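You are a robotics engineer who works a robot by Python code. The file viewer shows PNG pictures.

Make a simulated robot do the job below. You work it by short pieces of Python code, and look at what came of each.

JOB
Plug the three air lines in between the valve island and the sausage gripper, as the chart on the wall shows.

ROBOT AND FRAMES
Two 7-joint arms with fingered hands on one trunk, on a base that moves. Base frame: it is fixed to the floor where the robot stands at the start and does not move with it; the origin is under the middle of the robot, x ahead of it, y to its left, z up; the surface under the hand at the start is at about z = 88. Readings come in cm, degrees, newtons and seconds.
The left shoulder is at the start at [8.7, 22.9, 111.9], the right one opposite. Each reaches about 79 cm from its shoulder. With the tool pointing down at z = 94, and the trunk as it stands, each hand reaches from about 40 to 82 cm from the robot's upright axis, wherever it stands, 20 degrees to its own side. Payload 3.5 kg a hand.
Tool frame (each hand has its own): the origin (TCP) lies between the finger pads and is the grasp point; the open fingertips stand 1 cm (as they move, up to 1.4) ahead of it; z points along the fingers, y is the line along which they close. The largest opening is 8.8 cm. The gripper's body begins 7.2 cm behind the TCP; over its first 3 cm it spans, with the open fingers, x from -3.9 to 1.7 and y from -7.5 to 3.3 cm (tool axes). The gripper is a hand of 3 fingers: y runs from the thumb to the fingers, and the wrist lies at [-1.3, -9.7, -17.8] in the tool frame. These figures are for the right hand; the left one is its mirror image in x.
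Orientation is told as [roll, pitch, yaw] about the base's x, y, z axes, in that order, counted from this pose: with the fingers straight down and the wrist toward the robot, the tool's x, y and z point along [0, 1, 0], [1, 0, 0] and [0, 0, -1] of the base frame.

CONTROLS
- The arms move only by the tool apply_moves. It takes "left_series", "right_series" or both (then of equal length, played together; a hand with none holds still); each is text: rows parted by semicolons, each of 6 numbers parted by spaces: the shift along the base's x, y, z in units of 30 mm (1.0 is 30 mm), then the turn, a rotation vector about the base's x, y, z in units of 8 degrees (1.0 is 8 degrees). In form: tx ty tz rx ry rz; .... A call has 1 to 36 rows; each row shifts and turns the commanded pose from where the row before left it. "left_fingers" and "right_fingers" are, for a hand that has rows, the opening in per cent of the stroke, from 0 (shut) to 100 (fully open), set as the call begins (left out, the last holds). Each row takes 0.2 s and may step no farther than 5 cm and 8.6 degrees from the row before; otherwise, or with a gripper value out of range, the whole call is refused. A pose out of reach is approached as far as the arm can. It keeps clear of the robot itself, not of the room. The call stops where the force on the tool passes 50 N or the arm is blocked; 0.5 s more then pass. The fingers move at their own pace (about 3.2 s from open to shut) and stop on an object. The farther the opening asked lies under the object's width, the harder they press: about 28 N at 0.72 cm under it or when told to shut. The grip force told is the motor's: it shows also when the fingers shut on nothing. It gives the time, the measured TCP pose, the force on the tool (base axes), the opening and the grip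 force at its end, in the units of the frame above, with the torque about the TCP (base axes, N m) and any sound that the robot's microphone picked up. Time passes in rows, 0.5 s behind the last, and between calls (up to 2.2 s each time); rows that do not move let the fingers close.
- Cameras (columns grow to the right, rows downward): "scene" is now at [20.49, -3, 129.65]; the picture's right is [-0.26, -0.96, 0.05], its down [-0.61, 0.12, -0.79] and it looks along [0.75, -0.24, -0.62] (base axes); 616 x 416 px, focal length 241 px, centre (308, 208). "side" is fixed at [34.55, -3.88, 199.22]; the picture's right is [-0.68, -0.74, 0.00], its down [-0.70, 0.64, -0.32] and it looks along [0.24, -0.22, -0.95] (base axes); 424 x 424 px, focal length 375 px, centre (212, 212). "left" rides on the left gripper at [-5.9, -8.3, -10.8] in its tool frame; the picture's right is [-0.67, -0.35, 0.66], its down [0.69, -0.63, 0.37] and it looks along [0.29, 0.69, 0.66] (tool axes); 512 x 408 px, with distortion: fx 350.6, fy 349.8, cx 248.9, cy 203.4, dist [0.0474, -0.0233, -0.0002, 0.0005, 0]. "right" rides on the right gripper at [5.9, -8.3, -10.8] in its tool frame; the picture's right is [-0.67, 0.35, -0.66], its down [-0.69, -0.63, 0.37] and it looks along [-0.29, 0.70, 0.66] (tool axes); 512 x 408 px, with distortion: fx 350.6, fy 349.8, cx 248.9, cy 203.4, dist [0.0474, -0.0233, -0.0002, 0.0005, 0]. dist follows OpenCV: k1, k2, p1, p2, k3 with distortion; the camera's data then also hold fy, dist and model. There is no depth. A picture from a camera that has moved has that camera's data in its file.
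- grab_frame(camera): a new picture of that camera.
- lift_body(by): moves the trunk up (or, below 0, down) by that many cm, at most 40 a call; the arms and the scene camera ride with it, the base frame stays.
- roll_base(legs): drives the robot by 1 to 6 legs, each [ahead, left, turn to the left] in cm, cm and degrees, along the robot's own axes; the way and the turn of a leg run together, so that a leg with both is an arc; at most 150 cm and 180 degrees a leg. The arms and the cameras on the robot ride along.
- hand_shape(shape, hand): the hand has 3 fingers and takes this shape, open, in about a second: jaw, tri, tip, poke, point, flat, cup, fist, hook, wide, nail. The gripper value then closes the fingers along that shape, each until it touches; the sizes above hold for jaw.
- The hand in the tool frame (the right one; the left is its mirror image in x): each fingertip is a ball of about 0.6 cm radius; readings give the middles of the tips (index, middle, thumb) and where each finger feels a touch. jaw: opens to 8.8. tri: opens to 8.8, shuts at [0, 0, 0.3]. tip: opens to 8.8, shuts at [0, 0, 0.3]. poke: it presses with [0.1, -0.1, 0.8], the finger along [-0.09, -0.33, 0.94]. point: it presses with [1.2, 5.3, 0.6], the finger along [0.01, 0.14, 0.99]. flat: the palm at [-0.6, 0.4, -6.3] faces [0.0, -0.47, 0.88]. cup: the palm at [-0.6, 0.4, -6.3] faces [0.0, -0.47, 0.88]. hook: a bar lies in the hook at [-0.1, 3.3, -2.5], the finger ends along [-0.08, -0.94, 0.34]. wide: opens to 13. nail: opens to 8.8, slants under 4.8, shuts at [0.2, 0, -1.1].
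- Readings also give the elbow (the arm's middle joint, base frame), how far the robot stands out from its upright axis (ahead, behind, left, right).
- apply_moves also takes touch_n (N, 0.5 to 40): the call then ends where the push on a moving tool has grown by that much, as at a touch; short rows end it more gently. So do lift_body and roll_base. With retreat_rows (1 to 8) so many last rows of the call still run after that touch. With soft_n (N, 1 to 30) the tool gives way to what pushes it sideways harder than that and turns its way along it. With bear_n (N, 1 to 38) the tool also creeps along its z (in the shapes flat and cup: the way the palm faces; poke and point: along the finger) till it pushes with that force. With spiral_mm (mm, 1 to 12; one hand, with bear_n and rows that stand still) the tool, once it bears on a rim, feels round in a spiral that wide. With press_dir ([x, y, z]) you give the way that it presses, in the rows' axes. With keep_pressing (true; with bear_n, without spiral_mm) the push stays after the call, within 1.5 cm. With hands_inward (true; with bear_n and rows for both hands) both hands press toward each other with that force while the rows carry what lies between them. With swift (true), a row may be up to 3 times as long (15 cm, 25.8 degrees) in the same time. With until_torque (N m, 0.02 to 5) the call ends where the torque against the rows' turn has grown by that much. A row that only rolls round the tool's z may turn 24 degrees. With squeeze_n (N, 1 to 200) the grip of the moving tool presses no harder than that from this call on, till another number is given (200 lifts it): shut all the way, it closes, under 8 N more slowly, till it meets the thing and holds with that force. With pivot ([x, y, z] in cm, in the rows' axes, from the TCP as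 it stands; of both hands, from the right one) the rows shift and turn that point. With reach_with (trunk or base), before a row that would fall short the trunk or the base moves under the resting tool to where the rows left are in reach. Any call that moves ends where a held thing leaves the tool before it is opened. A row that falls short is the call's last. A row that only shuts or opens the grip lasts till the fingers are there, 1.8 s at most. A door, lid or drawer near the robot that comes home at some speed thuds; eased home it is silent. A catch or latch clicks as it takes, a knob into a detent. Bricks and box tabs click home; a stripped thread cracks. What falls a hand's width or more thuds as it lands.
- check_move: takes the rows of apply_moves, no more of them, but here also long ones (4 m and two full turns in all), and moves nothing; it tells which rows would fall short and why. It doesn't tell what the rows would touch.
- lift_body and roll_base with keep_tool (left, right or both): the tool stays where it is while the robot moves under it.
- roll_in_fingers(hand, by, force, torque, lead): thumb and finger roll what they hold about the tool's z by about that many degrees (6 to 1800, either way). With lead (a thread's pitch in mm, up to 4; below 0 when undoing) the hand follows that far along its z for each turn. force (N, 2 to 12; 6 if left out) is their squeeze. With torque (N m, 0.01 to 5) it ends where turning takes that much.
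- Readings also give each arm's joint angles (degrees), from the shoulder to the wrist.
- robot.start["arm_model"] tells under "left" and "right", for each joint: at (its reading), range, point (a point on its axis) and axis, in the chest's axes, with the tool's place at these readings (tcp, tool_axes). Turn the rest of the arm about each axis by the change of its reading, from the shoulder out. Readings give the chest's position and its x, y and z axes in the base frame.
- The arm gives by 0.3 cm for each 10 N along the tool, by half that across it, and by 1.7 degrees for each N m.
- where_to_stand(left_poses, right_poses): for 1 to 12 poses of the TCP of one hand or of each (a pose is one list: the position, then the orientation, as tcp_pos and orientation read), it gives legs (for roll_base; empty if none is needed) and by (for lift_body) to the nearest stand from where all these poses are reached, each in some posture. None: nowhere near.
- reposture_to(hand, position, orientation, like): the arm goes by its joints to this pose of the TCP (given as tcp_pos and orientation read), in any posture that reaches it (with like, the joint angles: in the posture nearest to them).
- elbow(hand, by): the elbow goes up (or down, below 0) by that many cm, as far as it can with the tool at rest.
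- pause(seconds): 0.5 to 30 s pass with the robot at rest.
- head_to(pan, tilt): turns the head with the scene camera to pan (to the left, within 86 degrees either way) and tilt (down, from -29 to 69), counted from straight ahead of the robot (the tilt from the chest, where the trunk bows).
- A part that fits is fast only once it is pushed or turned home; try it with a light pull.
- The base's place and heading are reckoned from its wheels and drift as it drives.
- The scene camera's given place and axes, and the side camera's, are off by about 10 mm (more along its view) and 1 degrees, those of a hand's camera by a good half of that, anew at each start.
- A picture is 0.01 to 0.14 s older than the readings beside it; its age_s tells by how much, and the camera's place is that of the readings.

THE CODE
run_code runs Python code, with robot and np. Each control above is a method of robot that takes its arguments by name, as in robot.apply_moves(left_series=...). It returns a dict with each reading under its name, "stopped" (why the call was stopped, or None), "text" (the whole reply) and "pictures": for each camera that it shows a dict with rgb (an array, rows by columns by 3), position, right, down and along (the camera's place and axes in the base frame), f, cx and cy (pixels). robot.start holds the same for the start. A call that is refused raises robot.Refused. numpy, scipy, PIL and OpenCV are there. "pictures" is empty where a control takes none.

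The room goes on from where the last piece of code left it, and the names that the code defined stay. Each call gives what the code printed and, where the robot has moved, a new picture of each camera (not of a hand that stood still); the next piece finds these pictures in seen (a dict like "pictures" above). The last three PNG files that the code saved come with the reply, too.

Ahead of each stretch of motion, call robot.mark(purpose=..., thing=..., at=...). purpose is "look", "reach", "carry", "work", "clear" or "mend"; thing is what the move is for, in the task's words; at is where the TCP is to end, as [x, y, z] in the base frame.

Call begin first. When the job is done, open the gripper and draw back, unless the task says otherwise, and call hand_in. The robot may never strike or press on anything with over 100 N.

Request:
begin()

```text
The code runs in /workdir/runs/start0.
time_s: 0.0
left_tcp_pos: [42.91, -3.56, 128.57]
left_orientation: [-0.1, 0.1, 0.0]
left_wrist_force: [0.5, -0.7, 0.6]
left_ft_torque: [0.01, -0.02, 0.0]
left_width: 8.77
left_gripper_force: 0.0
left_shape: jaw
left_fingertips: [[-0.49, 4.97, 0.16], [0.81, 5.03, 0.3], [-0.08, -5.01, 0.22]]
left_joint angles: [160.1, 40.7, -90.3, 78.4, 148.8, -111.6, 106.7]
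left_elbow: [24.33, 23.87, 137.56]
right_tcp_pos: [37.28, -40.73, 128.19]
right_orientation: [-0.1, 0.0, 0.0]
right_wrist_force: [0.4, 0.0, 0.1]
right_ft_torque: [0.01, 0.0, 0.01]
right_width: 8.75
right_gripper_force: 0.1
right_shape: jaw
right_fingertips: [[0.55, 4.83, 0.19], [-0.82, 5.07, 0.3], [-0.01, -4.96, 0.07]]
right_joint angles: [24.1, 117.8, 41.2, 89.1, 157.3, -129.2, 68.4]
right_elbow: [10.25, -49.82, 124.26]
trunk travel left (down, up): [-17.2, 28.3]
robot x, y, heading: [0.36, -0.18, -0.1]
stands out: [49.3, 23.1, 30.0, 56.8]
chest position: [3.54, -0.16, 109.15]
chest axes: [[0.9773, 0.0003, -0.2119], [0.0, 1.0, 0.0016], [0.2119, -0.0015, 0.9773]]
head pan, tilt: [-15.4, 26.2]
at 0 s; pictures: scene, right, left, side
```

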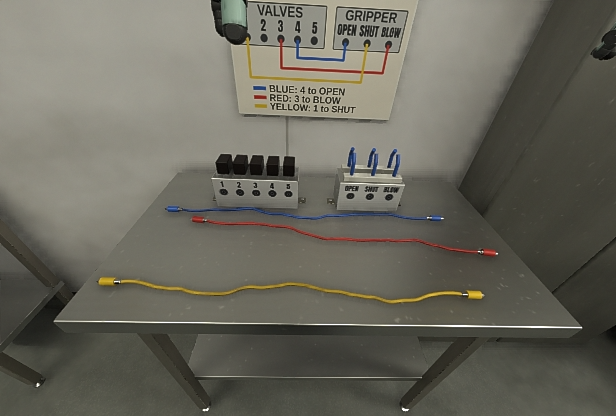

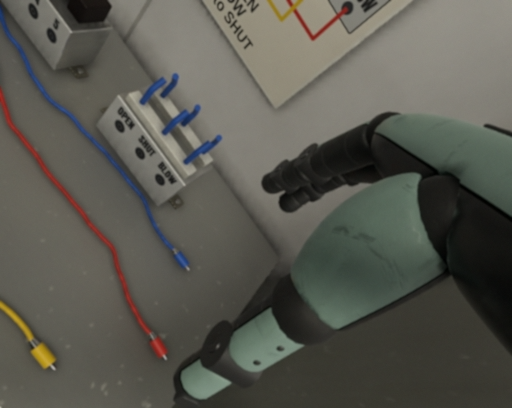

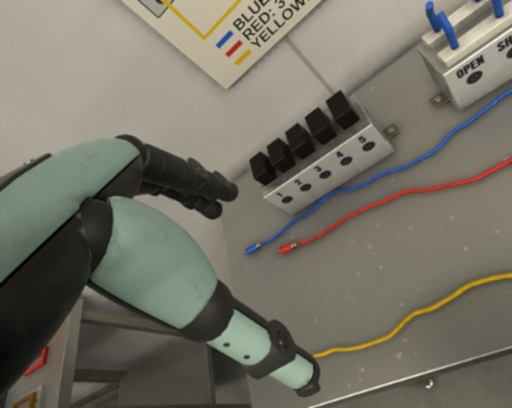

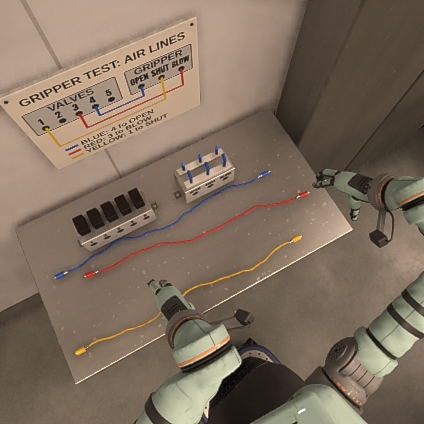

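```python
from PIL import Image
import cv2, json
print(robot.start.keys())
print(robot.start['arm_model'])
P0=robot.start['pictures']
for k,p in P0.items():
    print(k,{a:b for a,b in p.items() if a!='rgb'})
def crop(p,box,s,name):
    im=Image.fromarray(p['rgb'] if isinstance(p,dict) else p).crop(box)
    im=im.resize((int(im.width*s),int(im.height*s)),Image.BICUBIC); im.save(name)
crop(P0['scene'],(150,130,470,270),4,'a.png')
crop(P0['scene'],(220,0,420,130),5,'b.png')
crop(P0['side'],(0,100,360,400),3.5,'c.png')
```

```text
dict_keys(['stopped', 'text', 'time_s', 'left_tcp_pos', 'left_orientation', 'left_wrist_force', 'left_ft_torque', 'left_width', 'left_gripper_force', 'left_shape', 'left_fingertips', 'left_joint angles', 'left_elbow', 'right_tcp_pos', 'right_orientation', 'right_wrist_force', 'right_ft_torque', 'right_width', 'right_gripper_force', 'right_shape', 'right_fingertips', 'right_joint angles', 'right_elbow', 'trunk travel left (down, up)', 'robot x, y, heading', 'stands out', 'chest position', 'chest axes', 'head pan, tilt', 'pictures', 'arm_model'])
{'left': {'at': [160.07, 40.71, -90.29, 78.45, 148.79, -111.6, 106.65], 'range': [[-66.0, 170.0], [-23.0, 147.0], [-147.0, 147.0], [2.0, 144.0], [-164.0, 164.0], [-164.0, 164.0], [-172.0, 172.0]], 'point': [[3.7, 17.47, 0.05], [4.37, 23.07, 3.73], [7.17, 24.23, 12.24], [14.11, 24.08, 32.35], [16.74, 16.4, 37.48], [20.62, -1.88, 42.82], [24.79, -1.89, 39.23]], 'axis': [[0.0005, -0.9558, -0.294], [-0.941, -0.0999, 0.3233], [-0.3101, -0.1278, -0.9421], [0.9403, 0.105, -0.3238], [-0.1996, 0.9406, -0.2746], [-0.9199, 0.2479, -0.3038], [-0.7584, 0.0019, 0.6518]], 'slides': [False, False, False, False, False, False, False], 'tcp': [33.88, -3.19, 27.52], 'tool_axes': [[0.0005, 1.0, -0.0023], [0.977, 0.0, 0.2135],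 [0.2135, -0.0024, -0.977]]}, 'right': {'at': [24.13, 117.76, 41.24, 89.08, 157.29, -129.16, 68.39], 'range': [[-66.0, 170.0], [-23.0, 147.0], [-147.0, 147.0], [2.0, 144.0], [-164.0, 164.0], [-164.0, 164.0], [-172.0, 172.0]], 'point': [[3.69, -17.13, 0.1], [4.5, -23.82, 0.28], [3.81, -31.85, 4.36], [3.41, -49.48, 16.26], [6.99, -48.7, 25.12], [15.12, -41.55, 41.27], [19.3, -41.56, 37.69]], 'axis': [[-0.0011, -0.9549, 0.297], [-0.9116, -0.1211, -0.3927], [-0.0765, -0.8889, 0.4517], [-0.9046, 0.2524, 0.3435], [0.4181, 0.3679, 0.8306], [0.9039, -0.3167, 0.2876], [0.7596, -0.0019, -0.6504]], 'slides': [False, False, False, False, False, False, False], 'tcp': [28.41, -40.33, 25.98], 'tool_axes': [[-0.0011, 1.0, -0.0042], [0.9766, 0.0019, 0.2152], [0.2152, -0.0039, -0.9766]]}}
scene {'position': array([ 20.49,  -3.  , 129.65]), 'right': array([-0.259 , -0.9643,  0.0547]), 'down': array([-0.6062,  0.1183, -0.7865]), 'along': array([ 0.7519, -0.2369, -0.6152]), 'f': 240.6, 'cx': 308.0, 'cy': 208.0, 'age_s': 0.027}
right {'position': array([ 28.98, -34.83, 138.83]), 'right': array([ 0.3507, -0.6691,  0.6552]), 'down': array([-0.6268, -0.6875, -0.3667]), 'along': array([ 0.6958, -0.2821, -0.6605]), 'f': 350.6, 'cx': 248.9, 'cy': 203.4, 'fy': 349.8, 'dist': array([ 0.0474, -0.0233, -0.0002,  0.0005,  0.    ]), 'model': 'radial', 'age_s': 0.029}
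left {'position': array([ 34.59,  -9.53, 139.37]), 'right': array([-0.3503, -0.6688, -0.6558]), 'down': array([-0.6298,  0.6864, -0.3637]), 'along': array([ 0.6933,  0.2856, -0.6616]), 'f': 350.6, 'cx': 248.9, 'cy': 203.4, 'fy': 349.8, 'dist': array([ 0.0474, -0.0233, -0.0002,  0.0005,  0.    ]), 'model': 'radial', 'age_s': 0.046}
side {'position': array([ 34.55,  -3.88, 199.22]), 'right': array([-0.6776, -0.7354,  0.    ]), 'down': array([-0.6957,  0.641 , -0.3241]), 'along': array([ 0.2384, -0.2196, -0.946 ]), 'f': 375.4, 'cx': 212.0, 'cy': 212.0, 'age_s': 0.074}
at 0 s; pictures: a.png, b.png, c.png
```

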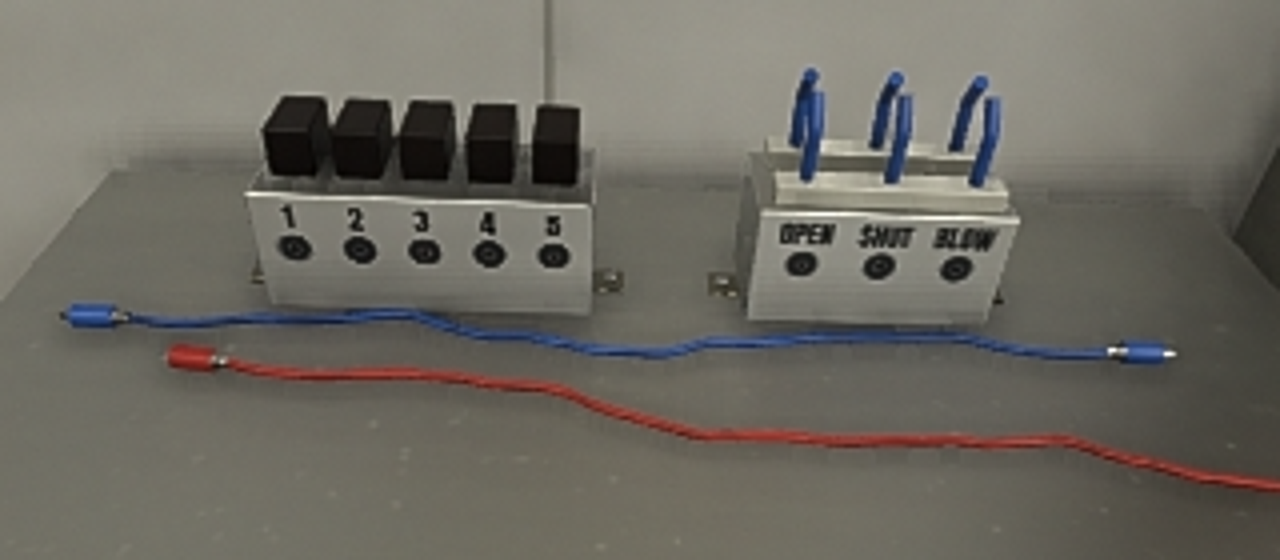

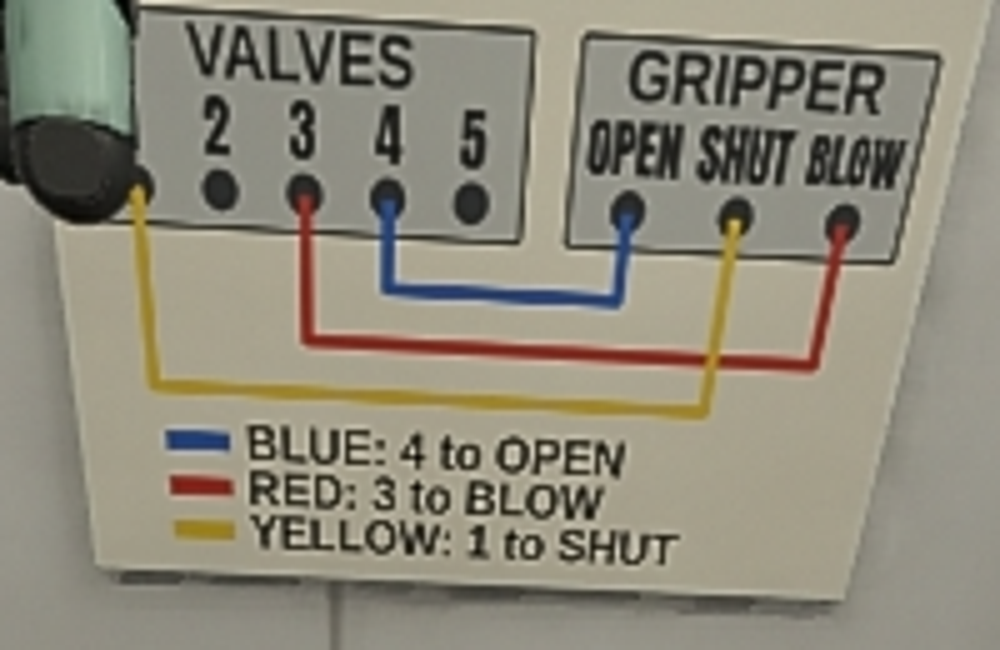

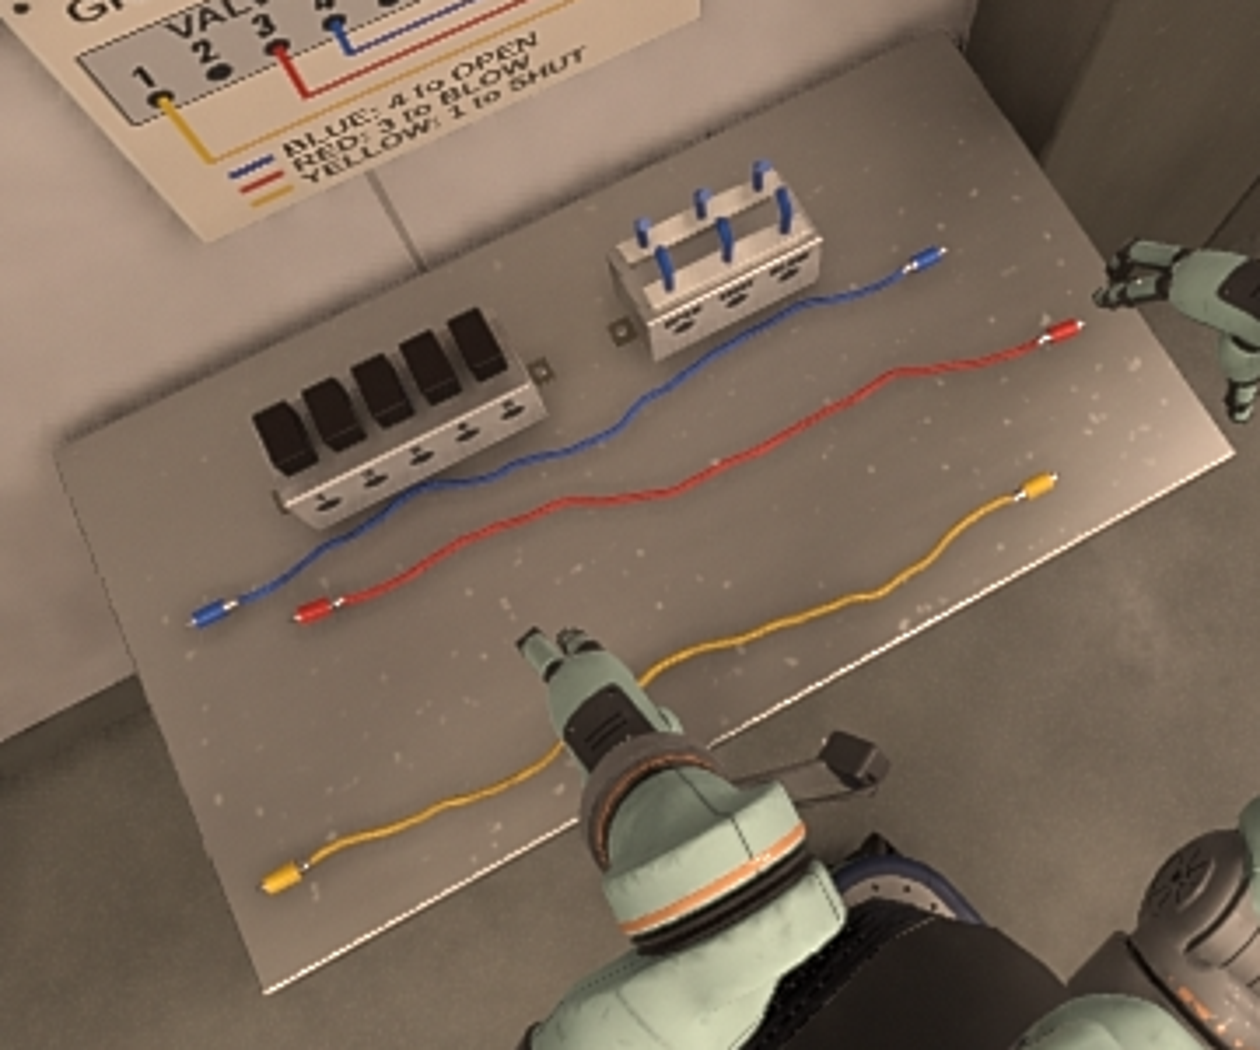

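```python
def avg(cam,n=6):
    ps=[]
    for i in range(n):
        r=robot.grab_frame(camera=cam)
        ps.append(r['pictures'][cam])
    p=dict(ps[-1]); p['rgb']=np.mean([q['rgb'].astype(float) for q in ps],0).round().astype(np.uint8)
    return p
r=robot.grab_frame(camera='scene'); print(r.keys()); print(r['text'])
A0={c:avg(c) for c in ['scene','left','right','side']}
r=robot.grab_frame(camera='scene'); print(r['text'])
def tiles(items,name,s=8,h=20,cols=3,hw=None):
    # items: (pic,(u,v))
    from PIL import ImageDraw
    hw=hw or h
    W=2*hw*s;H=2*h*s
    rows=(len(items)+cols-1)//cols
    out=Image.new('RGB',(W*cols,H*rows))
    for i,(p,(u,v)) in enumerate(items):
        u=int(round(u));v=int(round(v))
        im=Image.fromarray(p['rgb']).crop((u-hw,v-h,u+hw,v+h)).resize((W,H),Image.BICUBIC)
        d=ImageDraw.Draw(im); d.text((2,2),f"{u-hw},{v-h} x{s}",fill=(255,255,255))
        out.paste(im,((i%cols)*W,(i//cols)*H))
    out.save(name)
S=A0['scene']
tiles([(S,(173,209)),(S,(199,220)),(S,(109,282)),(S,(435,218)),(S,(489,253)),(S,(474,295))],'a.png',s=10)
tiles([(A0['right'],(181,260)),(A0['right'],(158,347)),(A0['right'],(42,354)),(A0['left'],(254,248)),(A0['left'],(288,247)),(A0['left'],(474,77))],'b.png',s=8,h=25)
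crop(A0['left'],(240,80,420,230),6,'c.png')
```

```text
dict_keys(['stopped', 'text', 'taken', 'pictures'])
taken
taken
at 0 s; pictures: a.png, b.png, c.png
```

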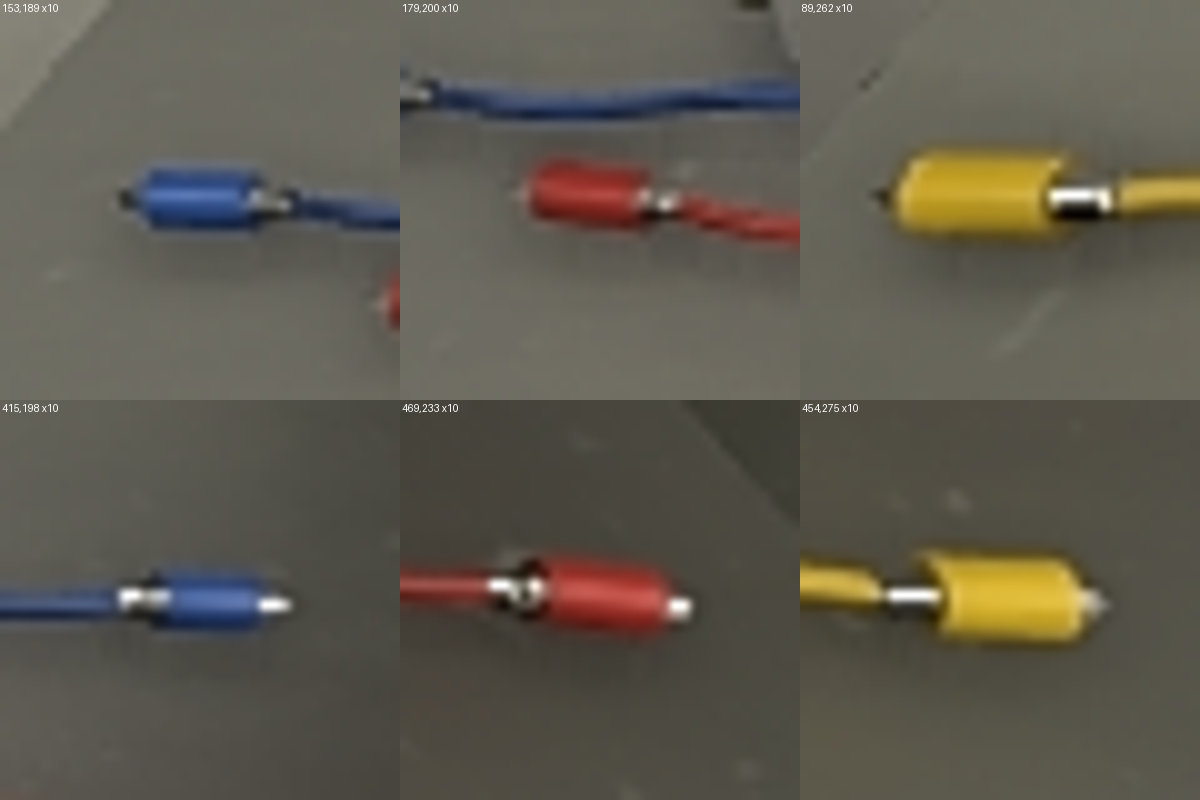

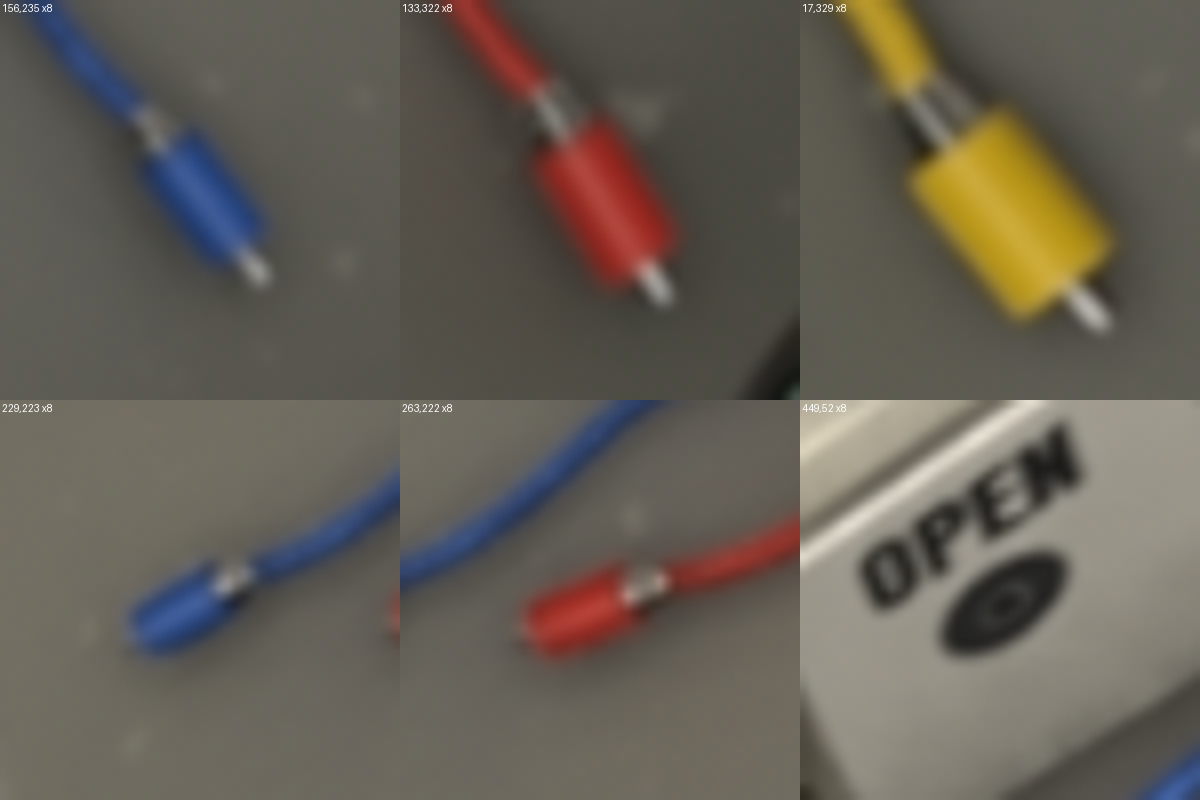

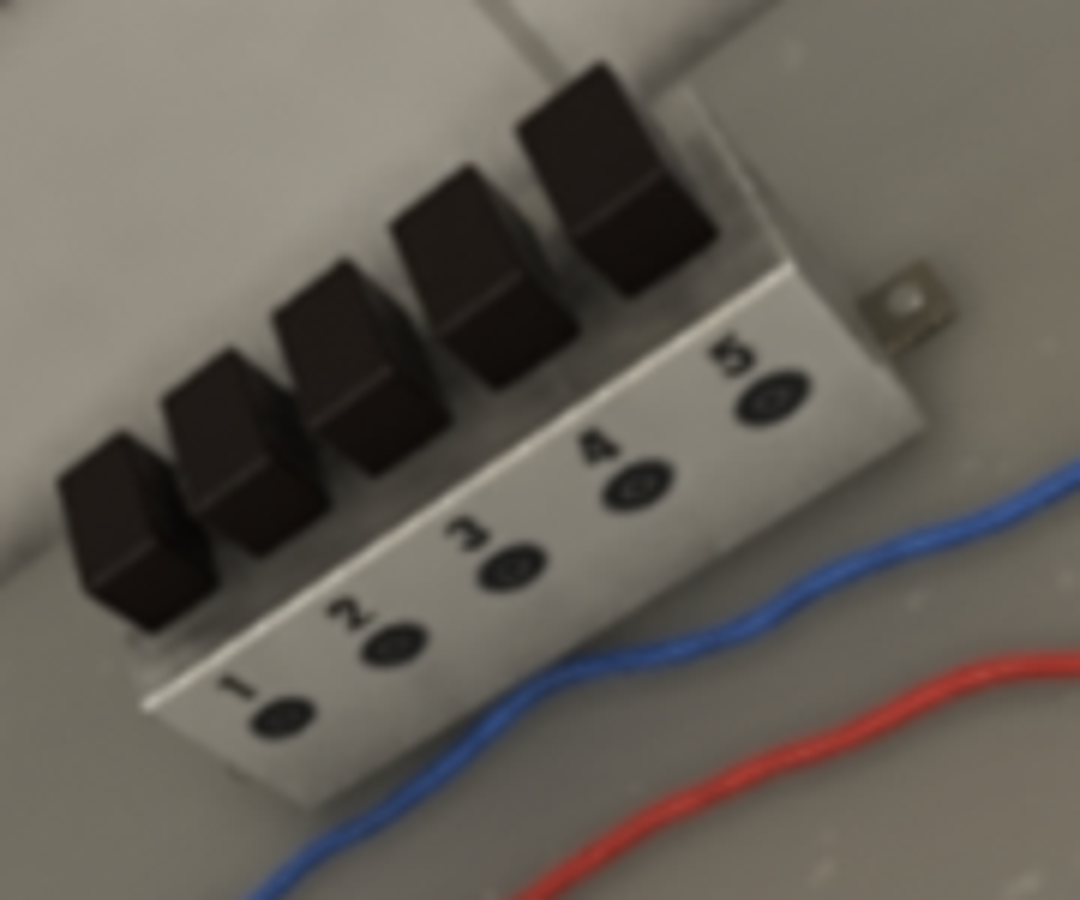

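```python
from scipy.spatial.transform import Rotation as Rot
from scipy.optimize import least_squares
from scipy import ndimage as ndi
np.set_printoptions(precision=2,suppress=True,linewidth=160)
def camR(p):
    R=np.array([p['right'],p['down'],p['along']],float).T
    u,s,vt=np.linalg.svd(R); return u@vt
def proj(p,X,R=None,t=None):
    R=camR(p) if R is None else R; t=p['position'] if t is None else t
    c=(np.atleast_2d(X)-t)@R
    x=c[:,0]/c[:,2];y=c[:,1]/c[:,2]
    if 'dist' in p:
        k1,k2,p1,p2,k3=p['dist']; r2=x*x+y*y; d=1+k1*r2+k2*r2*r2+k3*r2**3
        x,y=x*d+2*p1*x*y+p2*(r2+2*x*x), y*d+p1*(r2+2*y*y)+2*p2*x*y
    o=np.stack([p['f']*x+p['cx'],p.get('fy',p['f'])*y+p['cy']],1)
    return o[0] if np.ndim(X)==1 else o
def rayc(p,uv):
    K=np.array([[p['f'],0,p['cx']],[0,p.get('fy',p['f']),p['cy']],[0,0,1]])
    n=cv2.undistortPoints(np.array([[uv]],float),K,np.array(p.get('dist',np.zeros(5)),float))[0,0]
    d=np.array([n[0],n[1],1]); return d/np.linalg.norm(d)
def ray(p,uv): return np.array(p['position'],float),camR(p)@rayc(p,uv)
def onz(p,uv,z):
    o,d=ray(p,uv); return o+d*(z-o[2])/d[2]
def tri(obs):
    A=np.zeros((3,3));b=np.zeros(3)
    for p,uv in obs:
        o,d=ray(p,uv);M=np.eye(3)-np.outer(d,d);A+=M;b+=M@o
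    X=np.linalg.solve(A,b)
    return X,[proj(p,X)-uv for p,uv in obs]
# continuous coords: pixel index +0.5
def darkc(p,uv,r):
    g=p['rgb'].astype(float).mean(2); u,v=int(round(uv[0])),int(round(uv[1]))
    u0=max(u-r,0);v0=max(v-r,0)
    s=g[v0:v+r+1,u0:u+r+1]; k=6
    s=cv2.resize(s,None,fx=k,fy=k,interpolation=cv2.INTER_CUBIC)
    th=(np.percentile(s,5)+np.percentile(s,75))/2
    m=ndi.binary_fill_holes(s<th); m=ndi.binary_opening(m,iterations=3); L,n=ndi.label(m)
    cs=ndi.center_of_mass(m,L,range(1,n+1))
    cs=[np.array([(c[1]+.5)/k+u0,(c[0]+.5)/k+v0]) for c in cs]
    return min(cs,key=lambda c:np.linalg.norm(c-uv))
def chroma(rgb,col):
    a=rgb.astype(float);R,G,B=a[...,0],a[...,1],a[...,2]
    return {'b':B-(R+G)/2,'r':R-(G+B)/2,'y':(R+G)/2-B}[col]
def plugc(p,uv,col,r,op):
    g=chroma(p['rgb'],col); u,v=int(round(uv[0])),int(round(uv[1]));k=6
    u0=max(u-r,0);v0=max(v-r,0)
    s=cv2.resize(g[v0:v+r+1,u0:u+r+1],None,fx=k,fy=k,interpolation=cv2.INTER_CUBIC)
    th=np.median(s)+0.45*(s.max()-np.median(s))
    m=(s>th).astype(np.uint8); ke=cv2.getStructuringElement(cv2.MORPH_ELLIPSE,(int(op*k)|1,int(op*k)|1))
    m=cv2.morphologyEx(m,cv2.MORPH_OPEN,ke)
    c=ndi.center_of_mass(m); return np.array([(c[1]+.5)/k+u0,(c[0]+.5)/k+v0])
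OB={}
def add(n,c,uv): OB.setdefault(n,{})[c]=np.array(uv,float)
for n,uv in dict(v1=(223.5,191.5),v2=(240,192),v3=(256,193),v4=(272,193.5),v5=(288.5,194),OPEN=(350,196),SHUT=(369.5,196.5),BLOW=(389,197)).items(): add(n,'scene',darkc(A0['scene'],uv,6))
for n,uv in dict(v1=(287,200),v2=(305.5,187.5),v3=(325,174.5),v4=(346,161),v5=(369,146),OPEN=(474,77)).items(): add(n,'left',darkc(A0['left'],uv,10))
for n,uv in dict(v4=(38,19),v5=(52,38),OPEN=(120,127),SHUT=(140,153),BLOW=(160,180)).items(): add(n,'right',darkc(A0['right'],uv,9))
for n,uv in dict(bL=(173,209),rL=(199,220),yL=(107,282),bR=(435,218),rR=(489,253),yR=(474,295)).items(): add(n,'scene',plugc(A0['scene'],uv,n[0],14,4.2))
for n,uv in dict(bL=(252,249),rL=(286,249)).items(): add(n,'left',plugc(A0['left'],uv,n[0],14,6))
for n,uv in dict(bR=(181,260),rR=(158,347),yR=(42,354)).items(): add(n,'right',plugc(A0['right'],uv,n[0],22,8.5))
for n,uv in dict(bL=(60,275),rL=(90,274),yL=(81,351),bR=(265,174),rR=(304,194),yR=(297,239)).items(): add(n,'side',plugc(A0['side'],uv,n[0],10,3.7))
PT={}
for n,o in OB.items():
    X,res=tri([(A0[c],uv) for c,uv in o.items()]); PT[n]=X
    print(n,X,{c:(uv,r) for (c,uv),r in zip(o.items(),res)})
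crop(A0['right'],(0,0,240,220),5,'a.png')
crop(A0['side'],(60,140,260,270),6,'b.png')
```

```text
v1 [76.58  3.21 92.85] {'scene': (array([223.74, 192.02]), array([-1.33, -0.46])), 'left': (array([287.24, 199.76]), array([ 1.82, -0.68]))}
v2 [75.41 -0.89 92.98] {'scene': (array([240.09, 192.53]), array([-1.48, -0.5 ])), 'left': (array([305.83, 187.63]), array([ 2.15, -0.8 ]))}
v3 [74.27 -4.93 93.12] {'scene': (array([256.24, 192.98]), array([-1.64, -0.54])), 'left': (array([325.42, 174.76]), array([ 2.53, -0.95]))}
v4 [72.8  -8.97 93.28] {'scene': (array([272.4 , 193.55]), array([-1.7 , -0.09])), 'left': (array([346.37, 161.05]), array([ 4.03, -0.21])), 'right': (array([34.07, 13.87]), array([ 1.54, -1.76]))}
v5 [ 71.59 -12.92  93.61] {'scene': (array([288.48, 194.03]), array([-2.06, -0.56])), 'left': (array([368.76, 146.45]), array([ 4.24, -0.64])), 'right': (array([51.66, 35.79]), array([ 0.91, -0.62]))}
OPEN [ 67.82 -28.59  93.56] {'scene': (array([350.41, 196.06]), array([-3.08, -0.63])), 'left': (array([474.5 ,  77.52]), array([ 6.96, -3.36])), 'right': (array([119.76, 126.34]), array([-0.28,  0.13]))}
SHUT [ 65.67 -33.74  94.36] {'scene': (array([369.84, 196.68]), array([-0.68, -1.16])), 'right': (array([140.14, 153.42]), array([-0.95,  2.05]))}
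BLOW [ 64.42 -38.64  94.46] {'scene': (array([389.13, 197.28]), array([-0.83, -1.35])), 'right': (array([159.98, 179.84]), array([-1.12,  2.39]))}
bL [78.45 17.03 87.79] {'scene': (array([172.59, 208.78]), array([-0.98, -0.2 ])), 'left': (array([251.24, 249.87]), array([ 1.07, -1.03])), 'side': (array([ 59.82, 275.66]), array([-0.03,  0.35]))}
rL [72.65 10.32 87.88] {'scene': (array([197.64, 219.3 ]), array([-1.23, -0.34])), 'left': (array([285.3 , 248.94]), array([ 1.62, -1.11])), 'side': (array([ 89.78, 274.7 ]), array([-0.08,  0.34]))}
yL [57.25 25.16 87.53] {'scene': (array([106.63, 281.3 ]), array([ 1.34, -0.58])), 'side': (array([ 80.58, 351.14]), array([-0.31,  0.78]))}
bR [ 59.49 -50.71  89.6 ] {'scene': (array([436.26, 218.12]), array([-3.98, -1.96])), 'right': (array([181.59, 260.  ]), array([1.32, 2.69])), 'side': (array([265.07, 173.82]), array([1.84, 1.12]))}
rR [ 46.16 -54.72  89.79] {'scene': (array([489.63, 252.6 ]), array([-5.54, -3.08])), 'right': (array([158.87, 347.52]), array([-0.64,  3.53])), 'side': (array([304.08, 194.6 ]), array([2.28, 0.8 ]))}
yR [ 37.96 -42.81  89.43] {'scene': (array([474.95, 294.74]), array([-5.9, -3.7])), 'right': (array([ 43.38, 355.94]), array([-1.51,  2.99])), 'side': (array([296.74, 238.68]), array([2.53, 0.68]))}
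at 0 s; pictures: a.png, b.png
```

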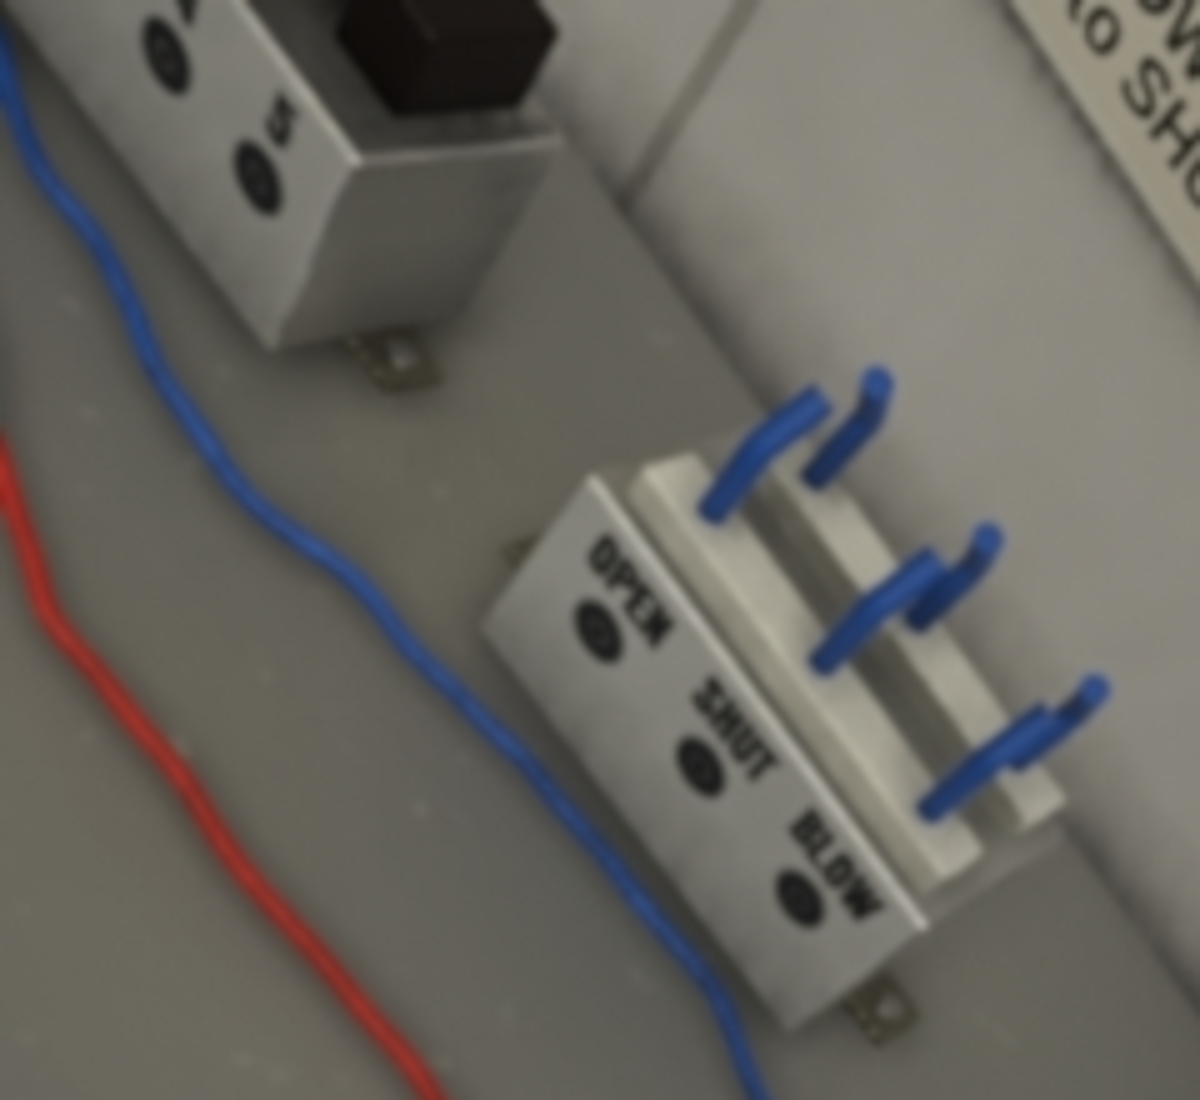

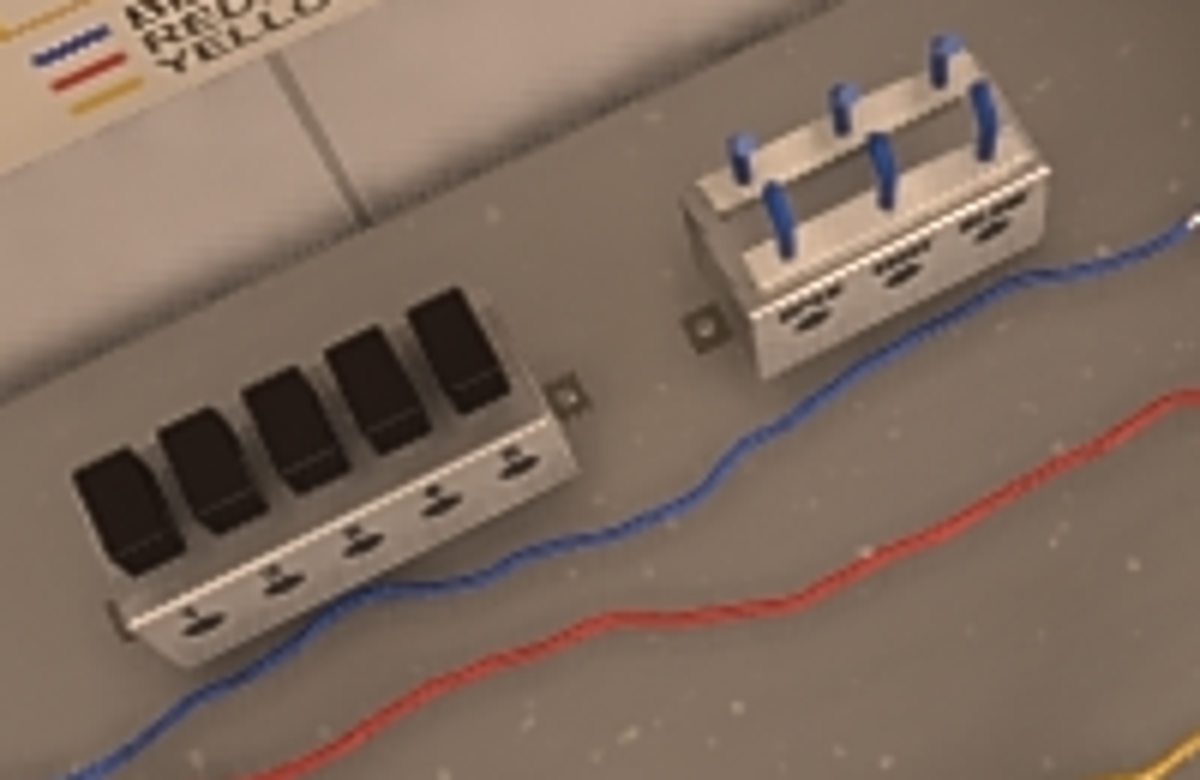

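```python
for n,uv in dict(v1=(202,628),v2=(283,587),v3=(362,547),v4=(440,507),v5=(518,468),OPEN=(814,321),SHUT=(903,276),BLOW=(993,231),
   vTL=(131,626),vTR=(548,415),vBL=(190,668),vBR=(578,468),gTL=(751,316),gTR=(1049,168),gBL=(764,379),scrV=(566,396),scrG=(707,328)).items(): add(n,'side',np.array(uv)/6+(60,140))
for n,uv in dict(vTL=(143,708),vTR=(791,264),vBL=(310,810),vBR=(925,425),scrV=(905,299),c5a=(517,128),c5b=(603,60),c5c=(664,168),c5d=(719,237),c5e=(632,299)).items(): add(n,'left',np.array(uv)/6+(240,80))
for n,uv in dict(vTR=(358,161),vBR=(271,349),gTL=(592,477),gTR=(925,927),gBL=(481,625),gBR=(788,1030),scrV=(400,358),f3=(1095,688),f2=(987,538),f1=(876,381)).items(): add(n,'right',np.array(uv)/5)
for n,uv in dict(vTL=(247,193),vTR=(593,203),vBL=(273,303),vBR=(591,313),gTL=(762,209),gTR=(1018,215),gBL=(749,319),gBR=(987,323),scrV=(610,279),scrG=(721,282),c5a=(537,104),c5b=(580,105),c5d=(577,186),c5e=(532,184),f1=(811,75),f2=(897,78),f3=(981,82)).items(): add(n,'scene',np.array(uv)/4+(150,130))
for n,uv in dict(c5a=(407,308),c5b=(457,286),c5c=(503,372),c5d=(510,392),c5e=(463,415),f1=(741,143),f2=(844,95),f3=(946,45)).items(): add(n,'side',np.array(uv)/6+(60,140))
add('ch2','scene',darkc(A0['scene'],(264,38),6));add('ch5','scene',darkc(A0['scene'],(314,40.6),6))
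add('ch2','side',darkc(A0['side'],(62.5,121),5));add('ch5','side',darkc(A0['side'],(111,99.5),5))
tiles([(A0['scene'],(240,113)),(A0['side'],(59,169)),(A0['left'],(227,88)),(A0['scene'],(55,321)),(A0['scene'],(389,120)),(A0['side'],(200,105)),(A0['right'],(276,107)),(A0['scene'],(581,327)),(A0['side'],(76,383)),(A0['side'],(352,230)),(A0['side'],(158,286)),(A0['side'],(322,180))],'a.png',s=10,h=15,cols=4)
crop(A0['right'],(150,90,512,408),3,'b.png')
crop(A0['side'],(300,150,424,260),8,'c.png')
```

```text
at 0 s; pictures: a.png, b.png, c.png
```

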